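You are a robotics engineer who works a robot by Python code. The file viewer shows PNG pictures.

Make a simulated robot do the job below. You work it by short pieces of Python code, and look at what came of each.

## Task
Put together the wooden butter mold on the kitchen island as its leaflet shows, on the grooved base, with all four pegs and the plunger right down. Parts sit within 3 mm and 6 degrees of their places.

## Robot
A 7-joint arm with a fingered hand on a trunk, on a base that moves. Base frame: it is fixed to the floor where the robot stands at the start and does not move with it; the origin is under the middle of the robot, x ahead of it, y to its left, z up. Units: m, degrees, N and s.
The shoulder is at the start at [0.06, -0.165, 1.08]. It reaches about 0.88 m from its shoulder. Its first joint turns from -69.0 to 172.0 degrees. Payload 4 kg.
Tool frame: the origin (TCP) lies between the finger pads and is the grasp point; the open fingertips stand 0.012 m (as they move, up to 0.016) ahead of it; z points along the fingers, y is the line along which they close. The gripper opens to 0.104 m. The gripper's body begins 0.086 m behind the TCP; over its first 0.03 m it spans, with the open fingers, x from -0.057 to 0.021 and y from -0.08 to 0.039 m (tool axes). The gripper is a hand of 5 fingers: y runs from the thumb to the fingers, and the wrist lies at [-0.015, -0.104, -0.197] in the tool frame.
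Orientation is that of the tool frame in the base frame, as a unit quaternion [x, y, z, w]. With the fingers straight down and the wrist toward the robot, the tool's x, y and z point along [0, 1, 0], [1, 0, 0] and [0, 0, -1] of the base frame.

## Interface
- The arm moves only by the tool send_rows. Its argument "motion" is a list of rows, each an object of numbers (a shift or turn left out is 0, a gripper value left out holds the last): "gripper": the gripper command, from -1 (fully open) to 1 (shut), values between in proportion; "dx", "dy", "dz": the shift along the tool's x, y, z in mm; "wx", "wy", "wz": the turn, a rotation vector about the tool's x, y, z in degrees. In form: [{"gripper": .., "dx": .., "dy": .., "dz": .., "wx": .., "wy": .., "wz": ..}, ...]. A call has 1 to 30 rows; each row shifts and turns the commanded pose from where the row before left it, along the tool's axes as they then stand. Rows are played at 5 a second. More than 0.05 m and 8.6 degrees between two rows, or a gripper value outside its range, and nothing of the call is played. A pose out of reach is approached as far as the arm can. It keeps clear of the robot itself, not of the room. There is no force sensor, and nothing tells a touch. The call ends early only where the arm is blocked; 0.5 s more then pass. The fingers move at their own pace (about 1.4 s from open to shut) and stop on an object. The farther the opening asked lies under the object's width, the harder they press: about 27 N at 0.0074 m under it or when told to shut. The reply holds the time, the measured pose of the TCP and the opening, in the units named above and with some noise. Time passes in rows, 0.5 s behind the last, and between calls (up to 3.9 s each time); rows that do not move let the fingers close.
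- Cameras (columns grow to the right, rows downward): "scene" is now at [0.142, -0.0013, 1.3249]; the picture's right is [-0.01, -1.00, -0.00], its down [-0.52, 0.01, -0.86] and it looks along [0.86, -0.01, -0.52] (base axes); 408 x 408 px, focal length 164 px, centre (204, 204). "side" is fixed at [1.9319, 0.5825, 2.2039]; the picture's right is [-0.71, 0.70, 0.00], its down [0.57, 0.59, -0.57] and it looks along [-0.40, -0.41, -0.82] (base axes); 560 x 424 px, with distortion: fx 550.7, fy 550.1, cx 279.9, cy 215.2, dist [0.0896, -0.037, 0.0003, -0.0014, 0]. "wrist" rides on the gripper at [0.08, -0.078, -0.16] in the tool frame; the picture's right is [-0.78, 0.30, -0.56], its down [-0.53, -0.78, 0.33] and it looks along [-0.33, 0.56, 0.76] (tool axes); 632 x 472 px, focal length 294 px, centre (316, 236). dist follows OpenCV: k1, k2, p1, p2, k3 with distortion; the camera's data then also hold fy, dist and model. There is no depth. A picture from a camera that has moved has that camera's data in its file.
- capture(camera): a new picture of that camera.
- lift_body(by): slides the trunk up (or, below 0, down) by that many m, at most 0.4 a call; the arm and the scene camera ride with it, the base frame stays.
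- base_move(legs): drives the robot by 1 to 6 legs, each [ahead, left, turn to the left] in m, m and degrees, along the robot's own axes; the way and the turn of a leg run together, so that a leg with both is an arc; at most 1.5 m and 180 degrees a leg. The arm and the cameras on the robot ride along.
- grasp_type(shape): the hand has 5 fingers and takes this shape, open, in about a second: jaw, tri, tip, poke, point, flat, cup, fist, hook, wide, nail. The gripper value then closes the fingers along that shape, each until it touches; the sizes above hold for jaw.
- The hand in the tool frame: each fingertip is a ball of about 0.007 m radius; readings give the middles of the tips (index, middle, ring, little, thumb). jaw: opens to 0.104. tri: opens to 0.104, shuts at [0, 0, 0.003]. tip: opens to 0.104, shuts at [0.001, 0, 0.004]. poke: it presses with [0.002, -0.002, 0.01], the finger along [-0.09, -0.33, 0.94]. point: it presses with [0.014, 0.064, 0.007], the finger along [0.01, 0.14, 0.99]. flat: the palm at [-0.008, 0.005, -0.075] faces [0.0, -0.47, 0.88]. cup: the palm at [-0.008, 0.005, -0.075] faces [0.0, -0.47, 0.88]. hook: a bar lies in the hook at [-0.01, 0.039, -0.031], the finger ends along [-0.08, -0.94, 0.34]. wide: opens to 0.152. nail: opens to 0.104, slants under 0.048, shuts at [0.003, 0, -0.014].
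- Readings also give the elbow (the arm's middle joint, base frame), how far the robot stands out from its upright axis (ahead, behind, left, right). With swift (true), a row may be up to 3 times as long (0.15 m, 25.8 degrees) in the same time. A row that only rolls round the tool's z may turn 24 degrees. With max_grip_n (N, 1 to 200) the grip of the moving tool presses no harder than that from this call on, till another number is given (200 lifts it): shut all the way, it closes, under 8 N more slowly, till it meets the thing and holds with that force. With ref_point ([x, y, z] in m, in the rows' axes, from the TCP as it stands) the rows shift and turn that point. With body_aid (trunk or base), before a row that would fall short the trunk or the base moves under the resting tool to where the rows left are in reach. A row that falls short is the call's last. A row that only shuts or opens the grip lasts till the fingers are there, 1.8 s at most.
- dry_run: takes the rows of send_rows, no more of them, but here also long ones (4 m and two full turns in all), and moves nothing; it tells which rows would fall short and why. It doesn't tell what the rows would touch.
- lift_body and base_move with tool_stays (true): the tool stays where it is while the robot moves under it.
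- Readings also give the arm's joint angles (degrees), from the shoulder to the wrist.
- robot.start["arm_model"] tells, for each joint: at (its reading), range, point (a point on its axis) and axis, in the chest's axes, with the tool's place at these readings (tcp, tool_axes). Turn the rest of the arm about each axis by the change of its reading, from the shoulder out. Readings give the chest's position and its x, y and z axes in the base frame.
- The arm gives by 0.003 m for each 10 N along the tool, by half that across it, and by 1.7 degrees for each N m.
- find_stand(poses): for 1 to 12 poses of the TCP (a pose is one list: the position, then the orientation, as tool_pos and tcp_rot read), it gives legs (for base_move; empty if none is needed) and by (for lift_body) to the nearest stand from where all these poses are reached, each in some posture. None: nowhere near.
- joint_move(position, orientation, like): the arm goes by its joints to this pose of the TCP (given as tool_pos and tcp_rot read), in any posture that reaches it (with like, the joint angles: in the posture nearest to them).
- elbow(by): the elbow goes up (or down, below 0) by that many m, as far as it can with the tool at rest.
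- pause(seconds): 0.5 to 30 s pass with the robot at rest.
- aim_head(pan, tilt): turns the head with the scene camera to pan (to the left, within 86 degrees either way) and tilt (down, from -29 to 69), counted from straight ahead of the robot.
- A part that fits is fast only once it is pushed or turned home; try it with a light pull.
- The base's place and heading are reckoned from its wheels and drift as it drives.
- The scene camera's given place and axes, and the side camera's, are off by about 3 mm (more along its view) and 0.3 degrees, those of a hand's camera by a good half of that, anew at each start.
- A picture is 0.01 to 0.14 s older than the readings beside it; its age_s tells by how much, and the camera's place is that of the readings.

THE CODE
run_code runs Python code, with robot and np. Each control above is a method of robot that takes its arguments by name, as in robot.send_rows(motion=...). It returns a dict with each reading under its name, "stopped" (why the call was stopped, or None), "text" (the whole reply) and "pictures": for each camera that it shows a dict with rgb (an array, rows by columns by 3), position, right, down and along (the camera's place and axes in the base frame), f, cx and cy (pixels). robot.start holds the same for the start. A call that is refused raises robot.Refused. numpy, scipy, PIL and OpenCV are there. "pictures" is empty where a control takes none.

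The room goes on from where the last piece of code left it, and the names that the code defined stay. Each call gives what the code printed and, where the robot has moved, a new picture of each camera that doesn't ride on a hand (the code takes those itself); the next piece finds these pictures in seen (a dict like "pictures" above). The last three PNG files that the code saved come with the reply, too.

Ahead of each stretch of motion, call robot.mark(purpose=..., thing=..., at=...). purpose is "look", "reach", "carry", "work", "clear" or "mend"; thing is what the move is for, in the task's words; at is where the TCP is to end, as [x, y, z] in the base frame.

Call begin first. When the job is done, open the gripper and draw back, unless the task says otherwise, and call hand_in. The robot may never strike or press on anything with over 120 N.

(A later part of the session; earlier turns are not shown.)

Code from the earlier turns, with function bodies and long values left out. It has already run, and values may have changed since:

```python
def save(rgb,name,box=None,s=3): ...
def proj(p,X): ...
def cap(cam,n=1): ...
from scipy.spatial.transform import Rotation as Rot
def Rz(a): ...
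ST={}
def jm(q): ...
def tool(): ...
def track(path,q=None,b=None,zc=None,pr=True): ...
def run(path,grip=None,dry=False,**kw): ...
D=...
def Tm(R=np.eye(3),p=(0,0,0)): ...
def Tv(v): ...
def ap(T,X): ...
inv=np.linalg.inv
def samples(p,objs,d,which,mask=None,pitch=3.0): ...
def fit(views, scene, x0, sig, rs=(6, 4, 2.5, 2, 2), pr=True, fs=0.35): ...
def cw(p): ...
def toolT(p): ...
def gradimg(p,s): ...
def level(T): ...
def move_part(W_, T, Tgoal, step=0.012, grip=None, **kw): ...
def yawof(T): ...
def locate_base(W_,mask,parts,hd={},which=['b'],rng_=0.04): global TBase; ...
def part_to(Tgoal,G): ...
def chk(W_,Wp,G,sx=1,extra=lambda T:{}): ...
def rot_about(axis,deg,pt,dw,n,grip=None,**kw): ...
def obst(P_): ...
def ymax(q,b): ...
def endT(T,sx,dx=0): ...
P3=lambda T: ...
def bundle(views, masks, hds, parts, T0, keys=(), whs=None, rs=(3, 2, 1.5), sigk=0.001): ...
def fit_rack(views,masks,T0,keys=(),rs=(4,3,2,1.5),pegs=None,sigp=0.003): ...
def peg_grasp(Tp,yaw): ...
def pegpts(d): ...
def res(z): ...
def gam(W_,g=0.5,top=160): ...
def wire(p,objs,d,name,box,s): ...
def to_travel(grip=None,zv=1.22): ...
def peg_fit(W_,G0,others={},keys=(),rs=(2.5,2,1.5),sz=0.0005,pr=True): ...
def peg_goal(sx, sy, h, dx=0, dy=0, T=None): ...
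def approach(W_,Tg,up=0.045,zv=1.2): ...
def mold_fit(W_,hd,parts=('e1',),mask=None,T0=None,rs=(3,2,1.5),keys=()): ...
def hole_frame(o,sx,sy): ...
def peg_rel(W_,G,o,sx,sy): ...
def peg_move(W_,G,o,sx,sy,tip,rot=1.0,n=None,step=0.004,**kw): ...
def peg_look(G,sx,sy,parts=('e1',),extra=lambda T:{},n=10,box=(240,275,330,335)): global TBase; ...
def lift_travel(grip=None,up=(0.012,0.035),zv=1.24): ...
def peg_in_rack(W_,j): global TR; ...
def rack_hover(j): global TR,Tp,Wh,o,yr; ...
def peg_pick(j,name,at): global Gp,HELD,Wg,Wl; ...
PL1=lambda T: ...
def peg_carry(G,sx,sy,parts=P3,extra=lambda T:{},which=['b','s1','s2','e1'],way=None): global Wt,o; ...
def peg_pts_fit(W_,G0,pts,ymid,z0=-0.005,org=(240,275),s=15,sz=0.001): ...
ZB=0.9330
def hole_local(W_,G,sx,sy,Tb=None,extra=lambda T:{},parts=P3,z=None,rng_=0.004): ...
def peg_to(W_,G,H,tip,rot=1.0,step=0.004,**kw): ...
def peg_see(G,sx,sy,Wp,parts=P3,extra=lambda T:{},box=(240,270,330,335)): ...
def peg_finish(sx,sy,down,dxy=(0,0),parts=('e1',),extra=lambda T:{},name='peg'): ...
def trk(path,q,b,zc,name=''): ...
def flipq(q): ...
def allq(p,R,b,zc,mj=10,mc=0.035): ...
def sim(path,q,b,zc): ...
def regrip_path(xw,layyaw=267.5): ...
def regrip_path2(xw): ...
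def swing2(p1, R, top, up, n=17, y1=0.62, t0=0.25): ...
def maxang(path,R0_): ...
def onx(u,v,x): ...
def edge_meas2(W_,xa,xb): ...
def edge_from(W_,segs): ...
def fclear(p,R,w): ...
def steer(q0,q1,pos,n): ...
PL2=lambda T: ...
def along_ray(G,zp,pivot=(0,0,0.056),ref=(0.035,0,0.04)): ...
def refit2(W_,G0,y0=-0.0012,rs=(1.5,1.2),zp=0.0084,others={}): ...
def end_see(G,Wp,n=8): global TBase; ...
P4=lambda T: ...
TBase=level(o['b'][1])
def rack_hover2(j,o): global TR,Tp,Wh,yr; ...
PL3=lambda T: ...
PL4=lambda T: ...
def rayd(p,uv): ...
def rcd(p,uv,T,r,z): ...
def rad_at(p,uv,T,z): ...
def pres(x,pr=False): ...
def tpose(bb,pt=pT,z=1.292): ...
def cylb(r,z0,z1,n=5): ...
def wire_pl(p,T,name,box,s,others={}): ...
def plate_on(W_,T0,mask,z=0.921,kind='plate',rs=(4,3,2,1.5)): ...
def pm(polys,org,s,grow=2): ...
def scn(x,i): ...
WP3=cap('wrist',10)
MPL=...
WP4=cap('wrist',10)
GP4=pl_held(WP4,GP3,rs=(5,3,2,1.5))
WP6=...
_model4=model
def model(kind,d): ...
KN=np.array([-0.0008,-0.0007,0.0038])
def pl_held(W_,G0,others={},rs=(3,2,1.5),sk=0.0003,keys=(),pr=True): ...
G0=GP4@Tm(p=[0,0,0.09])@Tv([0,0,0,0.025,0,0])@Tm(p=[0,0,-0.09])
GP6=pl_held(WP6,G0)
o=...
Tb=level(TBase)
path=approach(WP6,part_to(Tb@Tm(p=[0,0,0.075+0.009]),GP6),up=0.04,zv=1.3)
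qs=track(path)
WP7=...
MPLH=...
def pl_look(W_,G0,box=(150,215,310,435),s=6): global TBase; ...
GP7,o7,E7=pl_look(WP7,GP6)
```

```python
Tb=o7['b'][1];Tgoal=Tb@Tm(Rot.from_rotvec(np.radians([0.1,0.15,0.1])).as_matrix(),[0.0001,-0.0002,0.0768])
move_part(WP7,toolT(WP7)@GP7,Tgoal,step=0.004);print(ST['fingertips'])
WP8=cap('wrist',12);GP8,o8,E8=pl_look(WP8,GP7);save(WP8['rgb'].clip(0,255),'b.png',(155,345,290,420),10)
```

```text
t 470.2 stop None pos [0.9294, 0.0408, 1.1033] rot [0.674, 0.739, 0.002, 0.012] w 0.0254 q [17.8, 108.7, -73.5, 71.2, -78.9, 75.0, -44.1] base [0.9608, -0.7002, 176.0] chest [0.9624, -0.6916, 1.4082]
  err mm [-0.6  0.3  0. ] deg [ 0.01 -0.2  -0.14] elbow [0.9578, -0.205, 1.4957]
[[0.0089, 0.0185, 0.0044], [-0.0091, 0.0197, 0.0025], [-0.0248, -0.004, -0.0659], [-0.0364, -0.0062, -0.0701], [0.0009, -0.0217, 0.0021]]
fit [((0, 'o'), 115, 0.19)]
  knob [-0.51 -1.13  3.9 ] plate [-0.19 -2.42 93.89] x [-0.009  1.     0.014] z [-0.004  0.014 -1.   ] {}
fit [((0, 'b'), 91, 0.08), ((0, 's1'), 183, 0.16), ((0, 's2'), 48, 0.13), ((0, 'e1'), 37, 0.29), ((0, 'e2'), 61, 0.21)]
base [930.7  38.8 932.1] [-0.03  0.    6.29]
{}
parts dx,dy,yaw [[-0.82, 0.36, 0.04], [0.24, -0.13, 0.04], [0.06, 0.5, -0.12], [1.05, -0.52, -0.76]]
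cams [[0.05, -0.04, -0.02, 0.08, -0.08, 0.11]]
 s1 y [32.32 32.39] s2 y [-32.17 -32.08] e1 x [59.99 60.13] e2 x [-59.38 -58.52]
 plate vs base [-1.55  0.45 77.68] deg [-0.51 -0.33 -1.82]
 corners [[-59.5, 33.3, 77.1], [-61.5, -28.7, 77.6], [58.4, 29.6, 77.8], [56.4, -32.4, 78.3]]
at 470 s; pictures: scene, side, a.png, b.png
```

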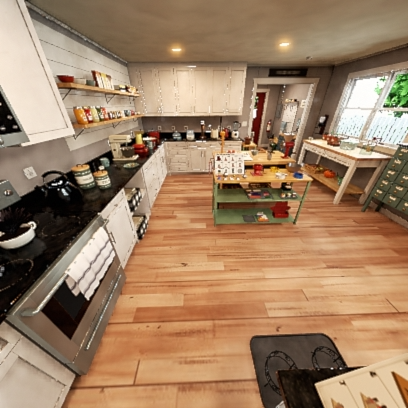

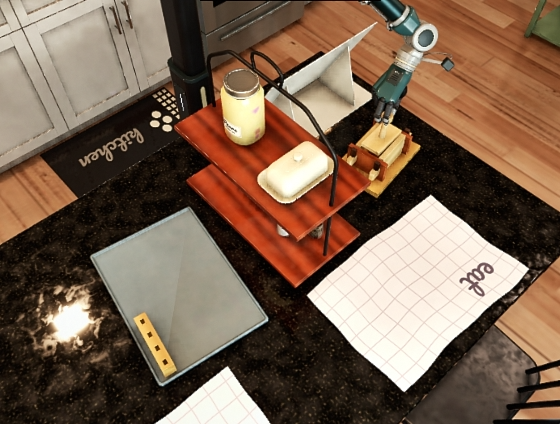

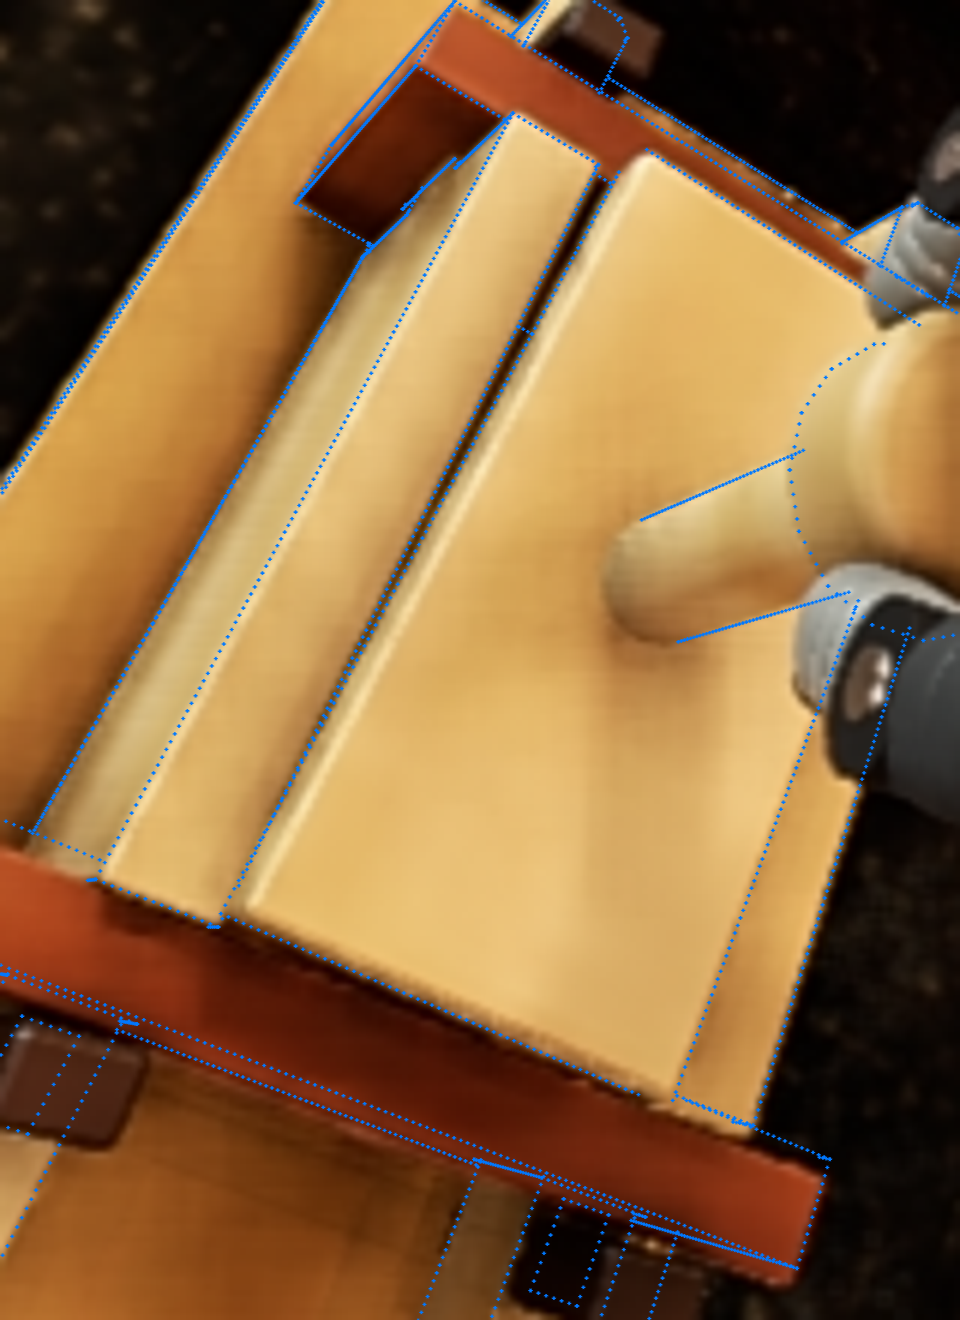

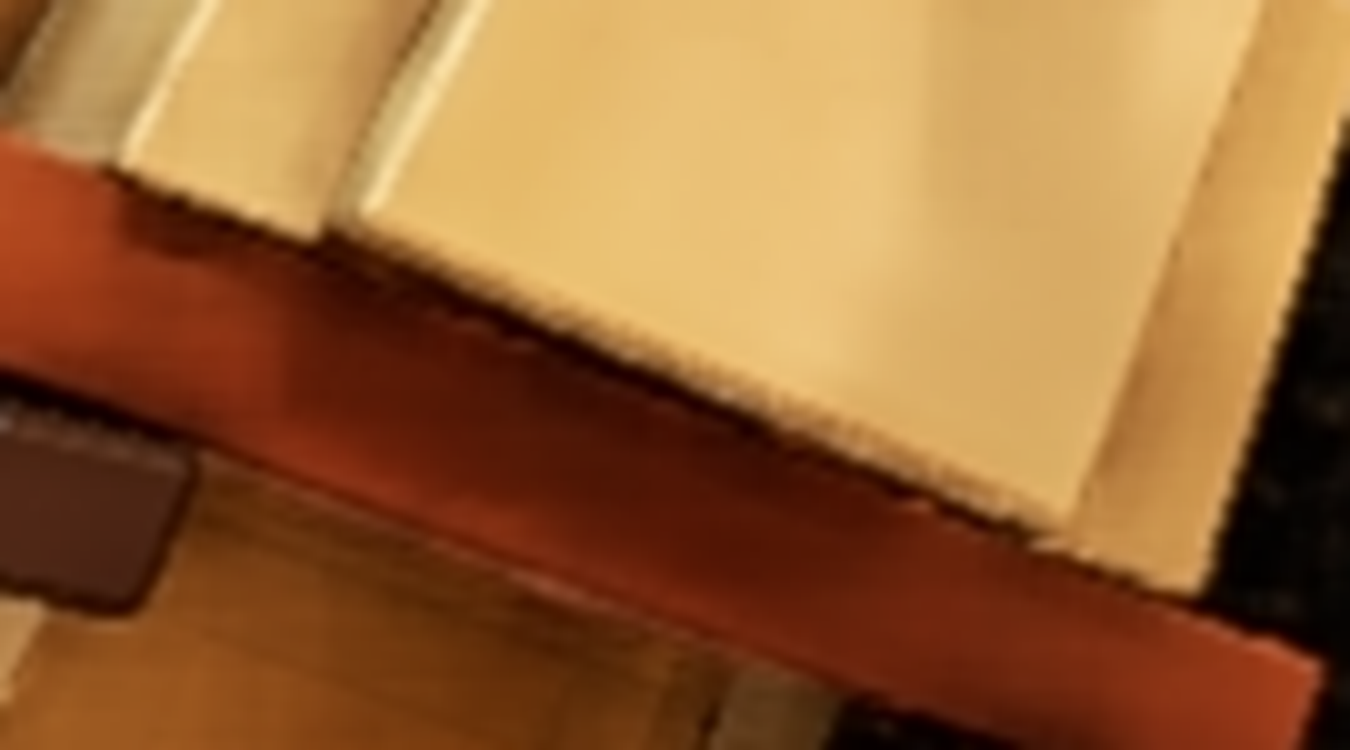

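```python
def shape_fit(W_,G,T0,rng_=0.003):
    # rigid mold, coarse search first
    p=cw(W_);hd={'o':('psil',toolT(W_)@G)};par=lambda T:dict(P4(T),b=('base',T),**PL4(T));wh=['b','s1','s2','e1','e2']
    S_=samples(p,dict(par(T0),**hd),D,wh,MPLH,pitch=3);X=ap(inv(T0),np.array([s[3] for s in S_]));TG=np.array([s[5] for s in S_]);gx,gy=gradimg(p,0.9);bst=[];h,w=p['rgb'].shape[:2]
    for dz in(-0.001,0,0.001):
      for dx in np.arange(-rng_,rng_*1.01,0.0005):
        for dy in np.arange(-rng_,rng_*1.01,0.0005):
            u=proj(p,ap(T0@Tm(p=[dx,dy,dz]),X));cc=np.clip(u[:,0].astype(int),0,w-1);rr=np.clip(u[:,1].astype(int),0,h-1)
            v=np.linalg.norm(-gx[rr,cc]*TG[:,1:]+gy[rr,cc]*TG[:,:1],axis=1);bst.append(((v/(v+30)).mean(),dx,dy,dz))
    s,*c=max(bst);print('  coarse',round(s,3),np.round(c,4));return T0@Tm(p=c)
def pl_look2(W_,G0,**kw):
    global TBase
    T0=level(TBase);T0[2,3]=ZB;TBase=shape_fit(W_,G0,T0);return pl_look(W_,G0,**kw)
TBase=level(o7['b'][1]);WP8b=cap('wrist',12);GP8,o8,E8=pl_look2(WP8b,GP8)
save(np.clip(128+4*(WP8b['rgb']-WP8['rgb']),0,255),'b.png',(150,215,380,435),4)
save(np.clip(128+3*(WP8['rgb']-WP7['rgb']),0,255),'c.png',(150,215,380,435),4)
```

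```text
coarse 0.702 [-0.0025  0.      0.    ]
fit [((0, 'o'), 115, 0.19)]
  knob [-0.33 -1.08  3.89] plate [-0.2  -2.43 93.88] x [-0.01   1.     0.015] z [-0.001  0.015 -1.   ] {}
fit [((0, 'b'), 119, 0.09), ((0, 's1'), 187, 0.12), ((0, 's2'), 59, 0.12), ((0, 'e1'), 39, 0.21), ((0, 'e2'), 51, 0.4)]
base [928.3  39.2 932.9] [-0.02 -0.01  6.3 ]
{}
parts dx,dy,yaw [[0.55, 0.32, 0.15], [-0.27, 0.26, 0.2], [-0.17, 0.51, -1.09], [1.03, -0.43, -0.13]]
cams [[0.03, -0.0, 0.02, -0.01, -0.27, 0.02]]
 s1 y [32.17 32.47] s2 y [-31.94 -31.54] e1 x [59.23 60.44] e2 x [-59.05 -58.9 ]
 plate vs base [ 0.02  0.19 76.46] deg [-0.57 -0.08 -1.76]
 corners [[-58.0, 33.0, 76.1], [-59.9, -29.0, 76.7], [59.9, 29.4, 76.2], [58.0, -32.6, 76.9]]
at 470 s; pictures: a.png, b.png, c.png
```

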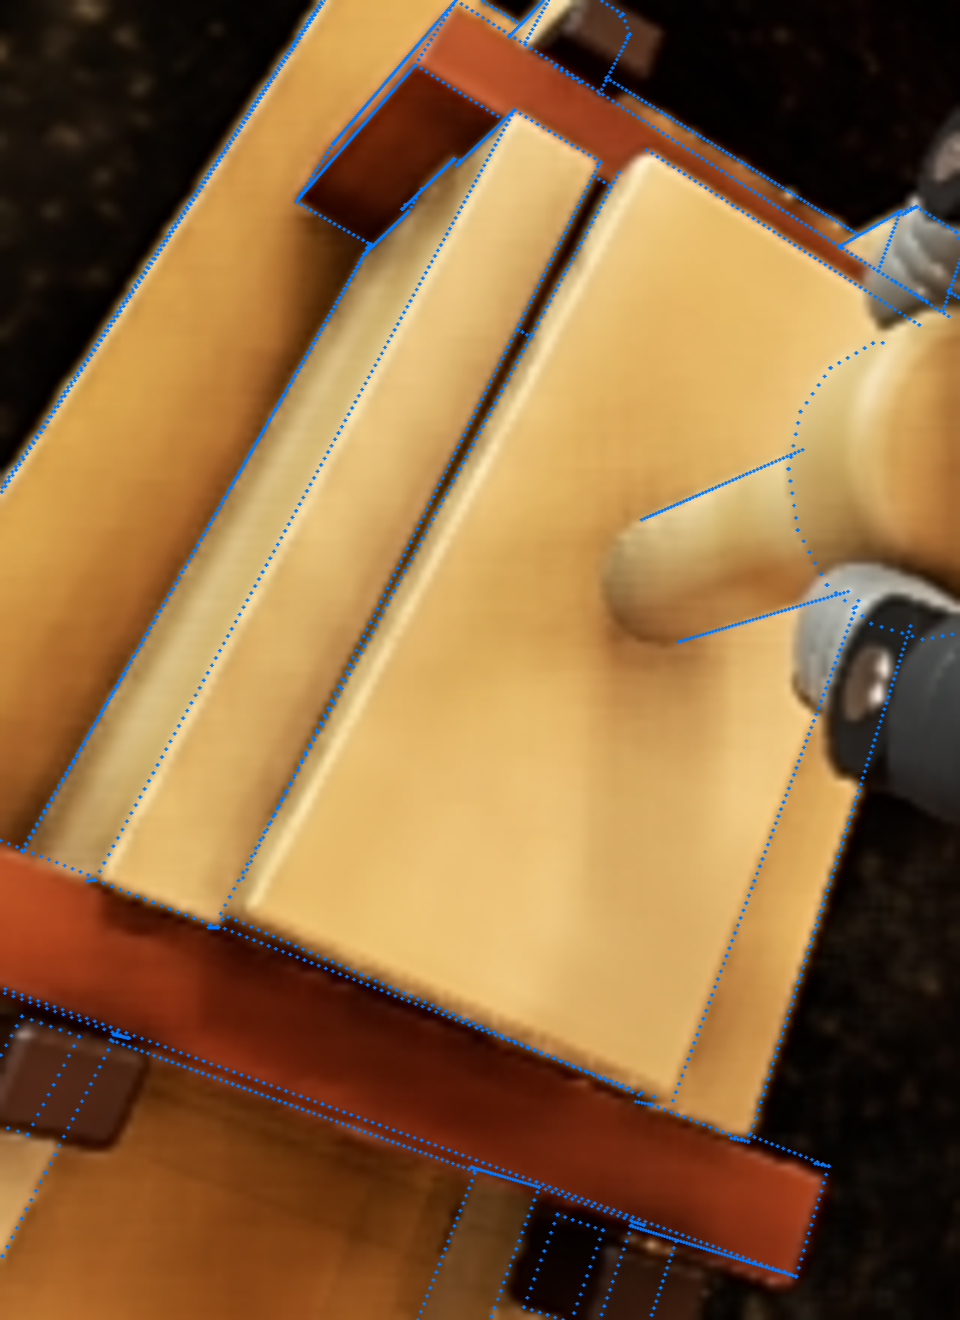

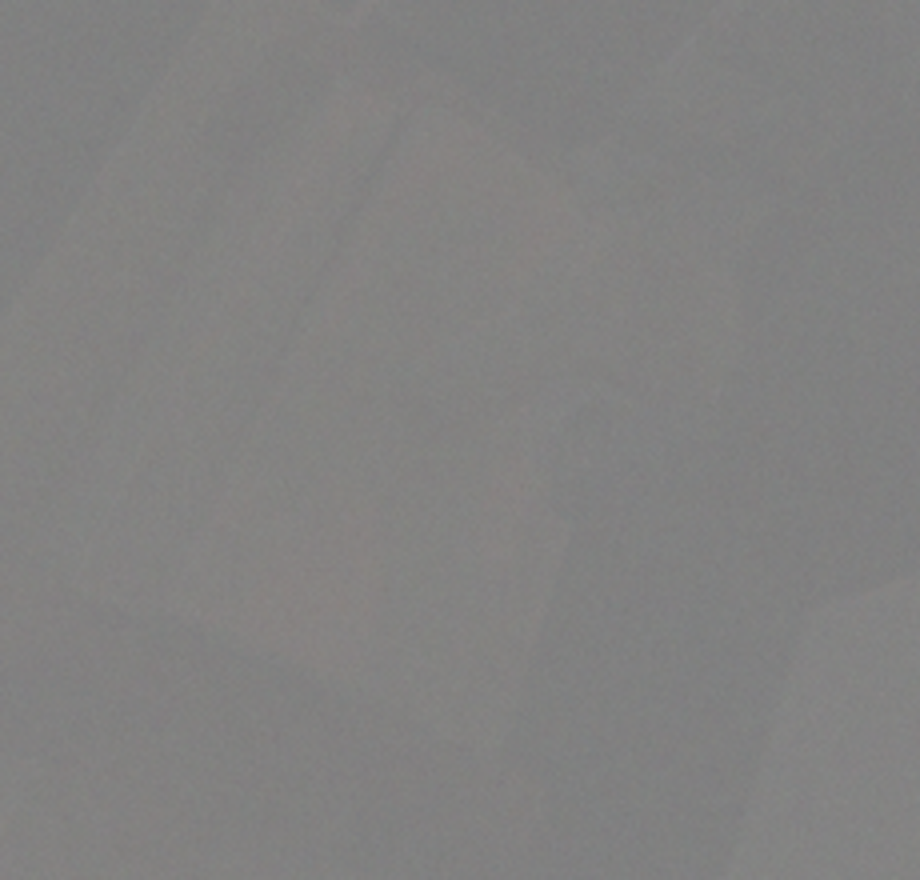

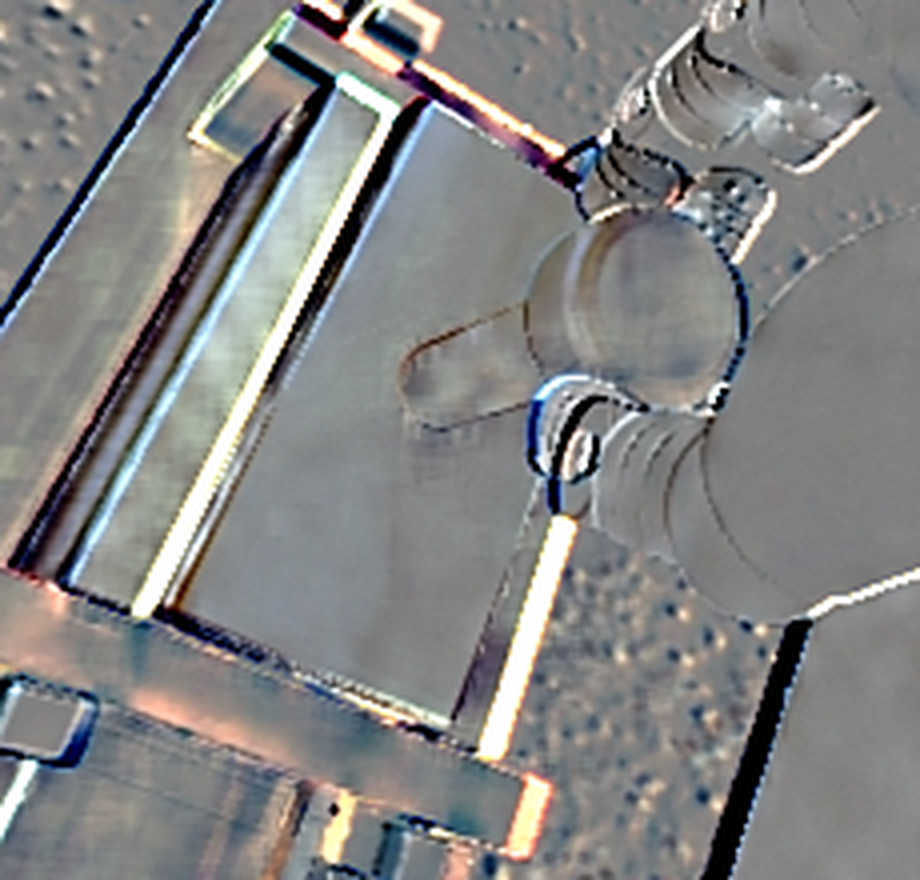

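```python
Tb=o8['b'][1];Tgoal=Tb@Tm(Rot.from_rotvec(np.radians([-0.25,0.0,0.15])).as_matrix(),[0.0001,0.0003,0.0765])
move_part(WP8b,toolT(WP8b)@GP8,Tgoal,step=0.004);print(ST['fingertips'])
WP9=cap('wrist',12);GP9,o9,E9=pl_look2(WP9,GP8);save(WP9['rgb'].clip(0,255),'b.png',(155,345,290,420),10)
```

```text
t 470.9 stop None pos [0.9315, 0.0413, 1.1043] rot [0.661, 0.751, 0.0, 0.008] w 0.0262 q [17.9, 109.6, -74.3, 72.7, -79.3, 73.1, -45.0] base [0.9608, -0.7002, 176.0] chest [0.9627, -0.692, 1.4082]
  err mm [1.9 0.9 1. ] deg [-0.19  0.37  0.12] elbow [0.9609, -0.205, 1.5004]
[[0.0089, 0.0185, 0.0044], [-0.0091, 0.0197, 0.0025], [-0.0248, -0.004, -0.0659], [-0.0364, -0.0062, -0.0701], [-0.0003, -0.0205, 0.0031]]
  coarse 0.714 [ 0.0015 -0.0005  0.    ]
fit [((0, 'o'), 115, 0.13)]
  knob [-0.64 -1.02  3.78] plate [-0.25 -2.69 93.77] x [0.004 1.    0.019] z [-0.004  0.019 -1.   ] {}
fit [((0, 'b'), 250, 0.07), ((0, 's1'), 147, 0.11), ((0, 's2'), 53, 0.15), ((0, 'e1'), 37, 0.33), ((0, 'e2'), 111, 0.4)]
base [930.1  38.8 932.9] [-0.03 -0.01  6.34]
{}
parts dx,dy,yaw [[0.37, -0.18, 0.16], [-0.35, -0.23, 0.03], [-0.32, -0.12, -0.74], [0.07, -0.32, -0.8]]
cams [[0.04, 0.01, 0.02, 0.01, -0.2, 0.05]]
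 s1 y [31.65 31.98] s2 y [-32.26 -32.21] e1 x [59.26 60.09] e2 x [-60.38 -59.48]
 plate vs base [-0.63 -0.94 76.8 ] deg [-0.3   0.46  1.02]
 corners [[-60.2, 29.0, 77.1], [-59.1, -33.0, 77.4], [57.8, 31.1, 76.2], [58.9, -30.9, 76.5]]
at 471 s; pictures: scene, side, a.png, b.png
```

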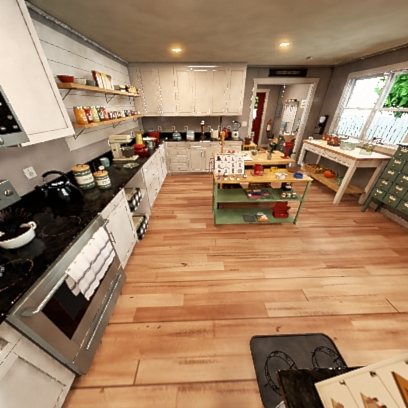

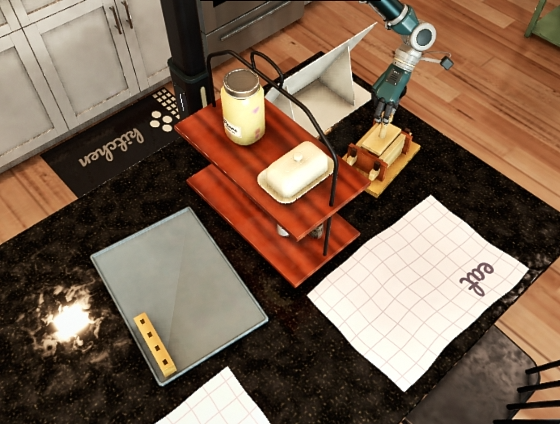

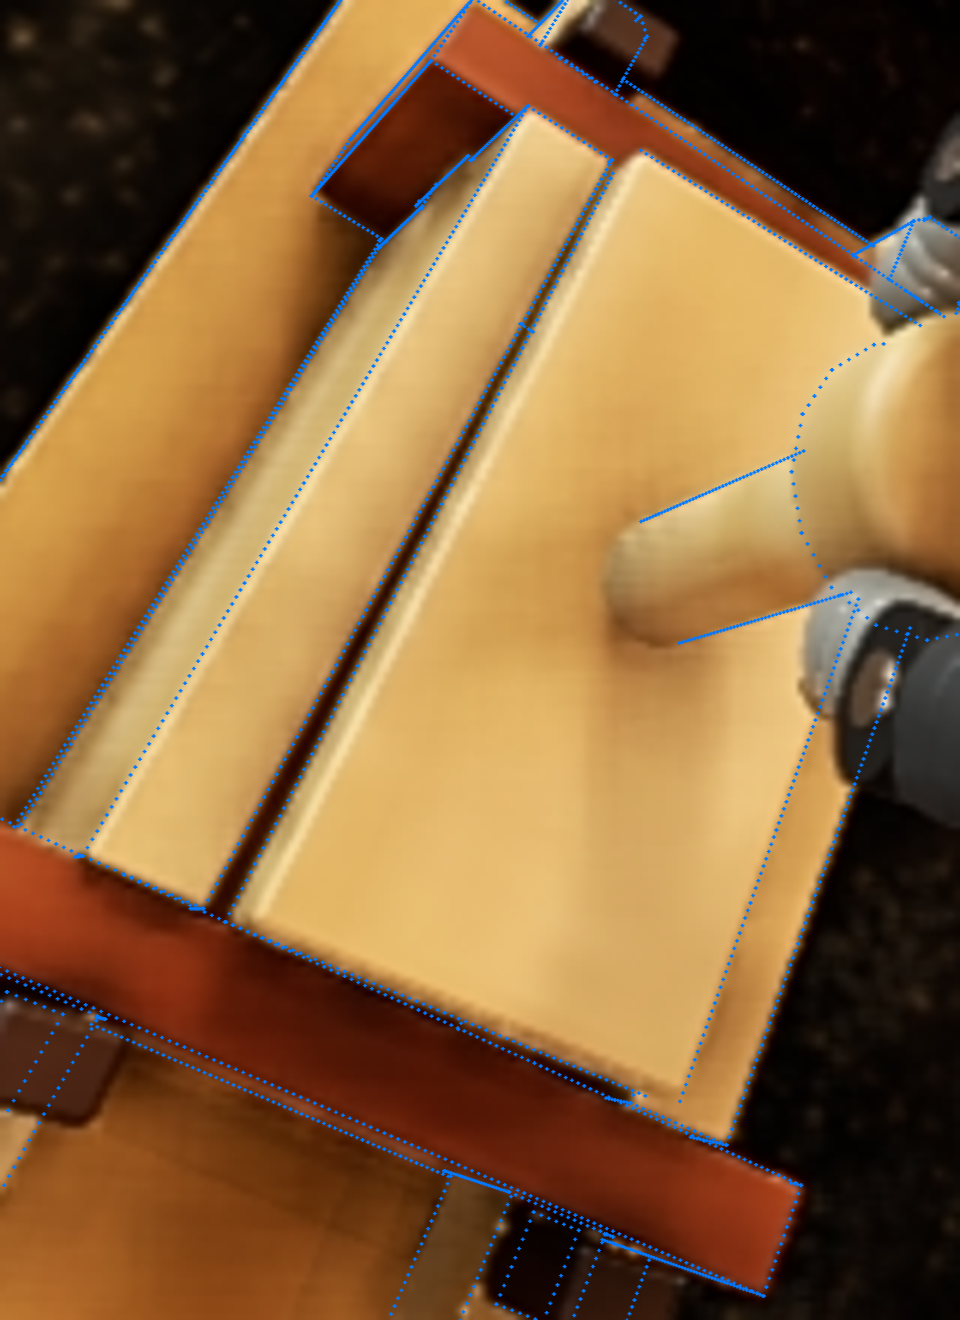

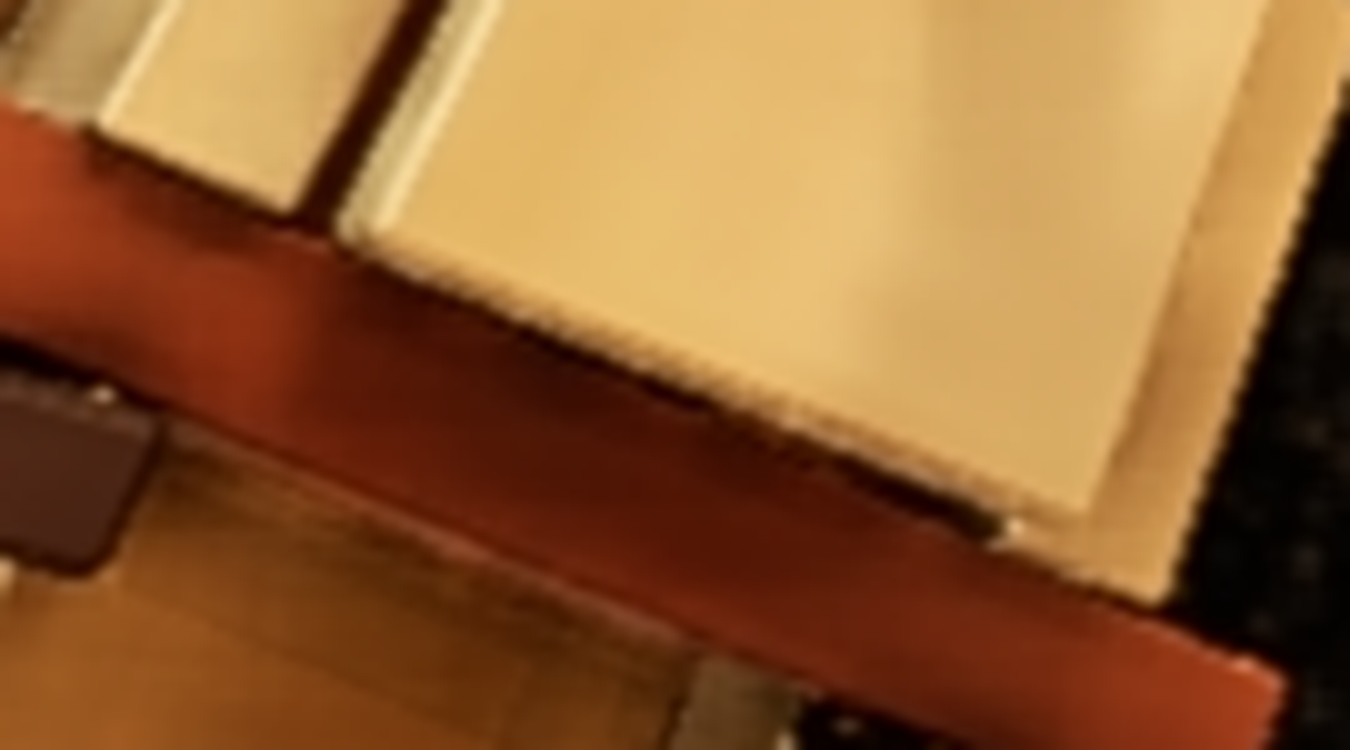

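```python
def cav(o):
    Tb=o['b'][1];Ti=inv(Tb);a=Ti@o['s1'][1];b=Ti@o['s2'][1]
    yw=np.mean([(yawof(t)+90)%180-90 for t in(a,b)]);return Tb@Tm(Rz(yw),[(a[0,3]+b[0,3])/2,(a[1,3]+b[1,3])/2,0])
def pl_err(W_,G,o):
    E=inv(cav(o))@toolT(W_)@G;e=ap(E,np.array([[-0.059,0,0],[0.059,0,0]]))*1000
    print(' >> vs cavity',np.round(E[:3,3]*1000,2),'deg',np.round(np.degrees(Rot.from_matrix(E[:3,:3]).as_rotvec()),2),'ends y',np.round(e[:,1],2));return E,e
def pl_trim(W_,G,o,z,rot=(0,0,1),gain=1.0):
    C=cav(o);T=toolT(W_)@G;E=inv(C)@T;rv=Rot.from_matrix(E[:3,:3]).as_rotvec()*(1-np.array(rot)*gain)
    Tg=C@Tm(Rot.from_rotvec(rv).as_matrix(),[E[0,3]*(1-gain),E[1,3]*(1-gain),z]);T0=toolT(W_);dT=inv(T0)@Tg@inv(T)@T0;p,R=tool();Tn=Tm(R,p)@dT;return Tn[:3,3],Tn[:3,:3]
pl_err(WP9,GP9,o9)
run([pl_trim(WP9,GP9,o9,0.0763,rot=(0.3,0.5,1))]);print(ST['fingertips'])
WP10=cap('wrist',12);GP10,o10,E10=pl_look2(WP10,GP9);pl_err(WP10,GP10,o10);save(WP10['rgb'].clip(0,255),'b.png',(155,345,290,420),10)
```

```text
>> vs cavity [-0.64 -0.73 76.8 ] deg [-0.3   0.46  0.93] ends y [-1.69  0.23]
t 471.3 stop None pos [0.9316, 0.0415, 1.1033] rot [0.667, 0.745, 0.005, 0.01] w 0.0264 q [17.6, 109.1, -73.9, 72.1, -79.4, 73.9, -44.1] base [0.9608, -0.7002, 176.0] chest [0.9625, -0.6918, 1.4082]
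  err mm [-0.1 -0.4 -0.5] deg [ 0.17 -0.33 -0.04] elbow [0.9587, -0.2049, 1.4962]
[[0.0089, 0.0185, 0.0044], [-0.0091, 0.0197, 0.0025], [-0.0248, -0.004, -0.0659], [-0.0364, -0.0062, -0.0701], [-0.0003, -0.0205, 0.0031]]
  coarse 0.685 [-0.001   0.0005  0.001 ]
fit [((0, 'o'), 117, 0.22)]
  knob [-0.59 -0.98  3.79] plate [ 0.04 -2.79 93.77] x [0.007 1.    0.02 ] z [-0.007  0.02  -1.   ] {}
fit [((0, 'b'), 160, 0.1), ((0, 's1'), 139, 0.43), ((0, 's2'), 53, 0.15), ((0, 'e1'), 37, 0.26), ((0, 'e2'), 67, 0.36)]
base [929.4  38.3 933.7] [ 0.01 -0.01  6.36]
{}
parts dx,dy,yaw [[0.44, -0.32, -0.03], [-0.23, -0.08, 0.19], [-1.56, 0.17, -2.53], [-0.1, -1.35, -0.8]]
cams [[0.01, -0.01, -0.0, -0.05, 0.02, -0.04]]
 s1 y [31.71 31.64] s2 y [-32.27 -31.88] e1 x [57.03 59.86] e2 x [-60.54 -59.65]
 plate vs base [ 1.09  0.84 76.54] deg [-0.15  0.08  0.18]
 corners [[-58.0, 31.7, 76.5], [-57.8, -30.3, 76.7], [60.0, 32.0, 76.4], [60.2, -30.0, 76.5]]
 >> vs cavity [ 0.99  1.04 76.54] deg [-0.15  0.08  0.1 ] ends y [0.94 1.14]
at 471 s; pictures: scene, side, a.png, b.png
```

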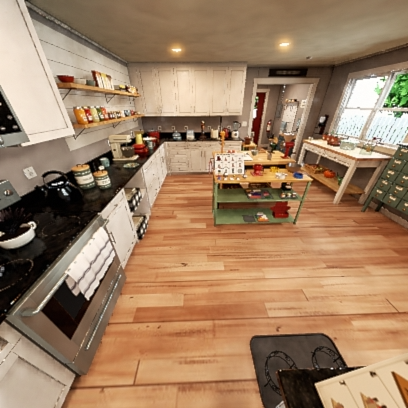

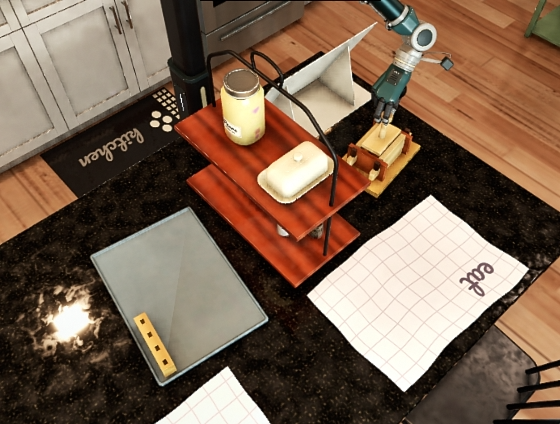

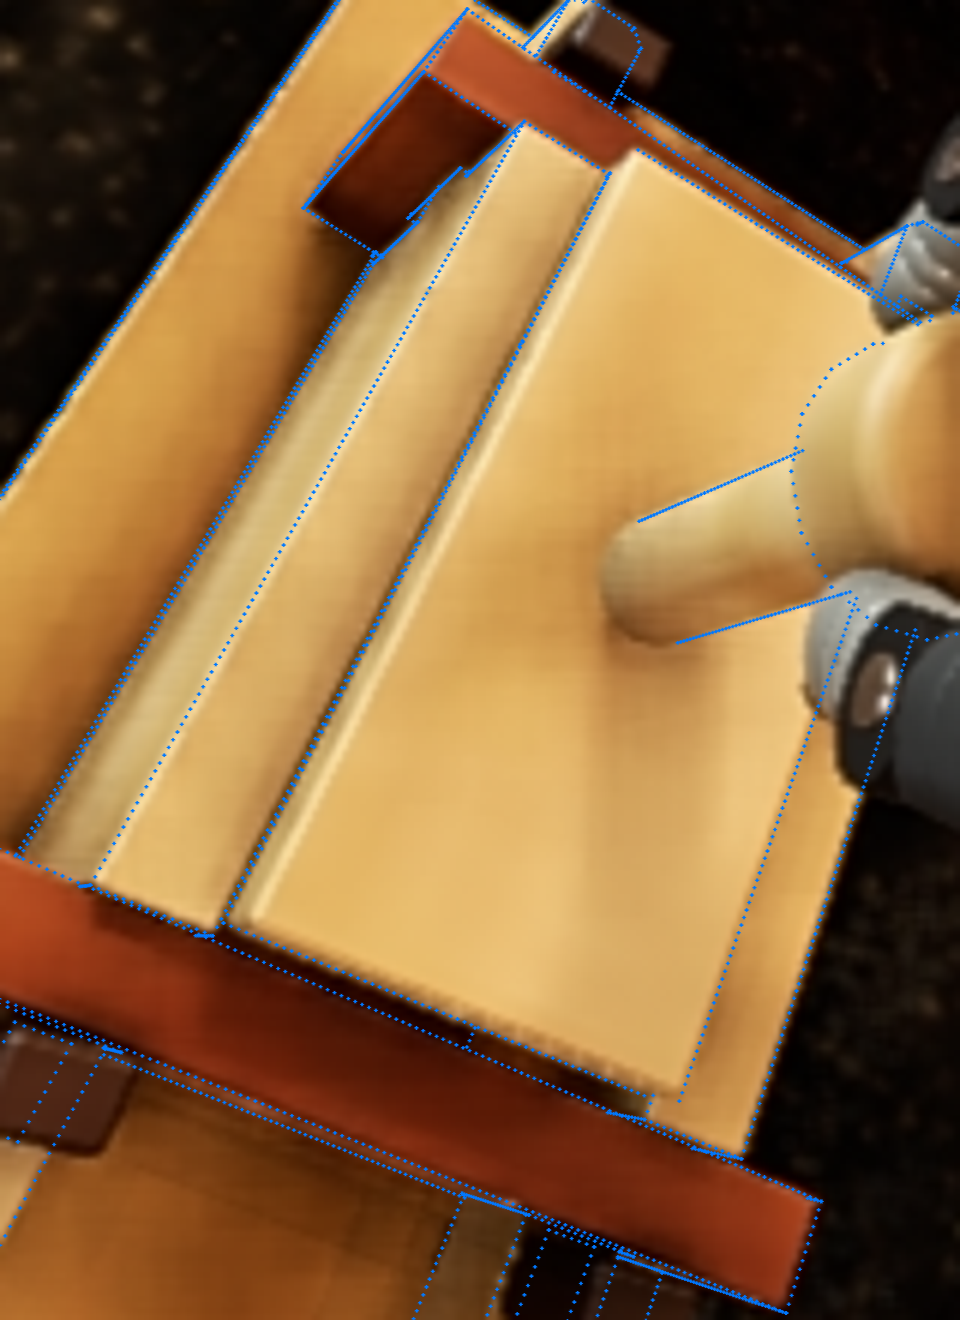

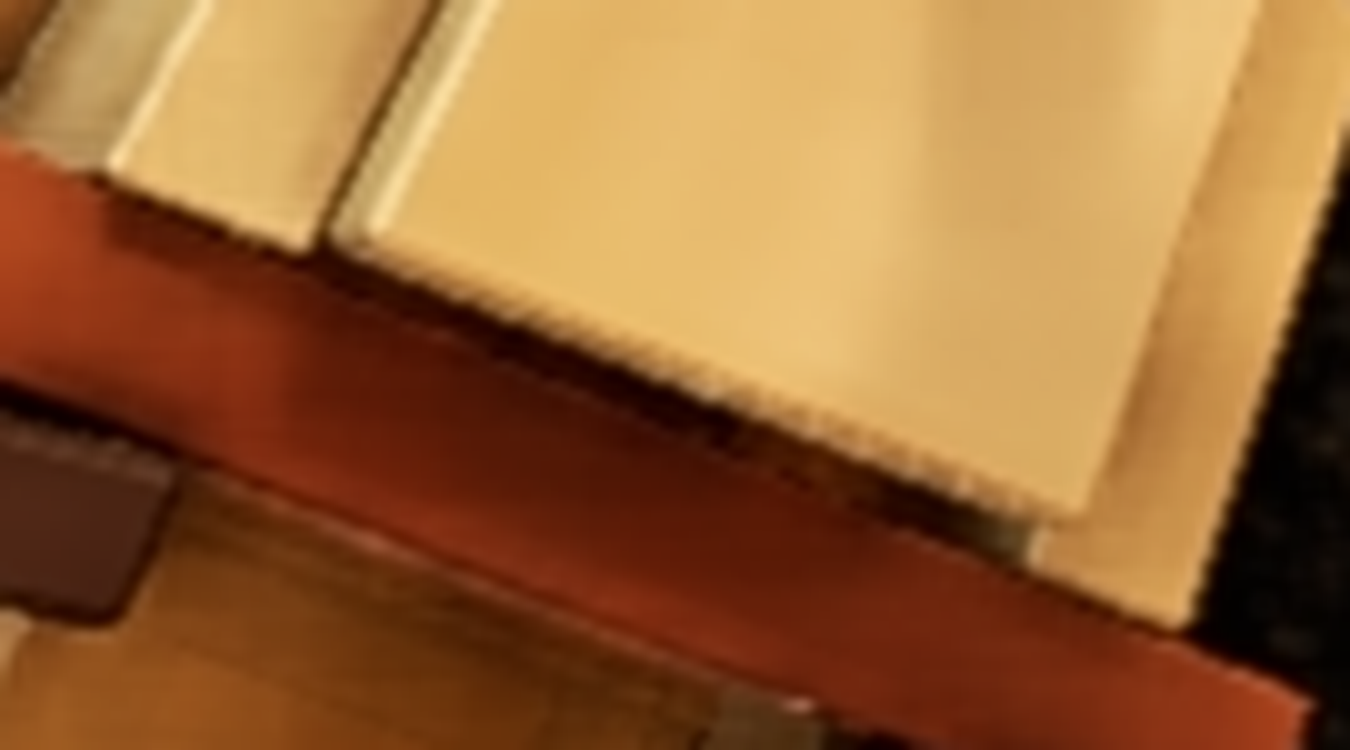

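```python
Lb=Rz(yawof(TBase));p,R=tool();d0=Lb@[-0.0008,-0.0009,0]
run([(p+d0,R),(p+d0+[0,0,-0.0005],R),(p+d0+[0,0,-0.002],R),(p+d0+[0,0,-0.0042],R)]);print(ST['fingertips'])
WP11=cap('wrist',12);GP11,o11,E11=pl_look2(WP11,GP10);pl_err(WP11,GP11,o11);save(WP11['rgb'].clip(0,255),'b.png',(155,345,290,420),10)
save(np.clip(128+3*(WP11['rgb']-WP10['rgb']),0,255),'c.png',(150,215,380,435),4)
```

```text
t 472.4 stop None pos [0.9302, 0.0402, 1.0985] rot [0.667, 0.745, 0.005, 0.01] w 0.0264 q [17.5, 108.7, -73.9, 72.2, -79.6, 73.6, -43.5] base [0.9608, -0.7002, 176.0] chest [0.9625, -0.6917, 1.4082]
  err mm [-0.7 -0.3 -0.6] deg [0. 0. 0.] elbow [0.9599, -0.2027, 1.4942]
[[0.0089, 0.0185, 0.0044], [-0.0091, 0.0197, 0.0025], [-0.0248, -0.004, -0.0659], [-0.0364, -0.0062, -0.0701], [-0.0003, -0.0205, 0.0031]]
  coarse 0.717 [0.0015 0.0005 0.001 ]
fit [((0, 'o'), 116, 0.16)]
  knob [-0.67 -0.96  3.82] plate [-0.52 -2.75 93.8 ] x [0.007 1.    0.02 ] z [-0.002  0.02  -1.   ] {}
fit [((0, 'b'), 232, 0.07), ((0, 's1'), 146, 0.09), ((0, 's2'), 51, 0.14), ((0, 'e1'), 21, 0.2), ((0, 'e2'), 110, 0.25)]
base [931.2  39.8 932.9] [-0.03  0.01  6.34]
{}
parts dx,dy,yaw [[0.27, -0.1, 0.14], [-0.43, -0.22, 0.06], [0.37, 0.05, -0.23], [0.2, -0.51, -0.62]]
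cams [[0.03, 0.0, -0.03, 0.1, -0.05, 0.16]]
 s1 y [31.75 32.04] s2 y [-32.28 -32.15] e1 x [60.24 60.5 ] e2 x [-60.15 -59.46]
 plate vs base [-0.87 -1.31 71.64] deg [-0.2  -0.16  0.17]
 corners [[-60.0, 29.5, 71.4], [-59.8, -32.5, 71.6], [58.0, 29.9, 71.7], [58.2, -32.1, 71.9]]
 >> vs cavity [-0.79 -1.15 71.64] deg [-0.2  -0.16  0.06] ends y [-1.21 -1.09]
at 472 s; pictures: scene, side, a.png, b.png, c.png
```

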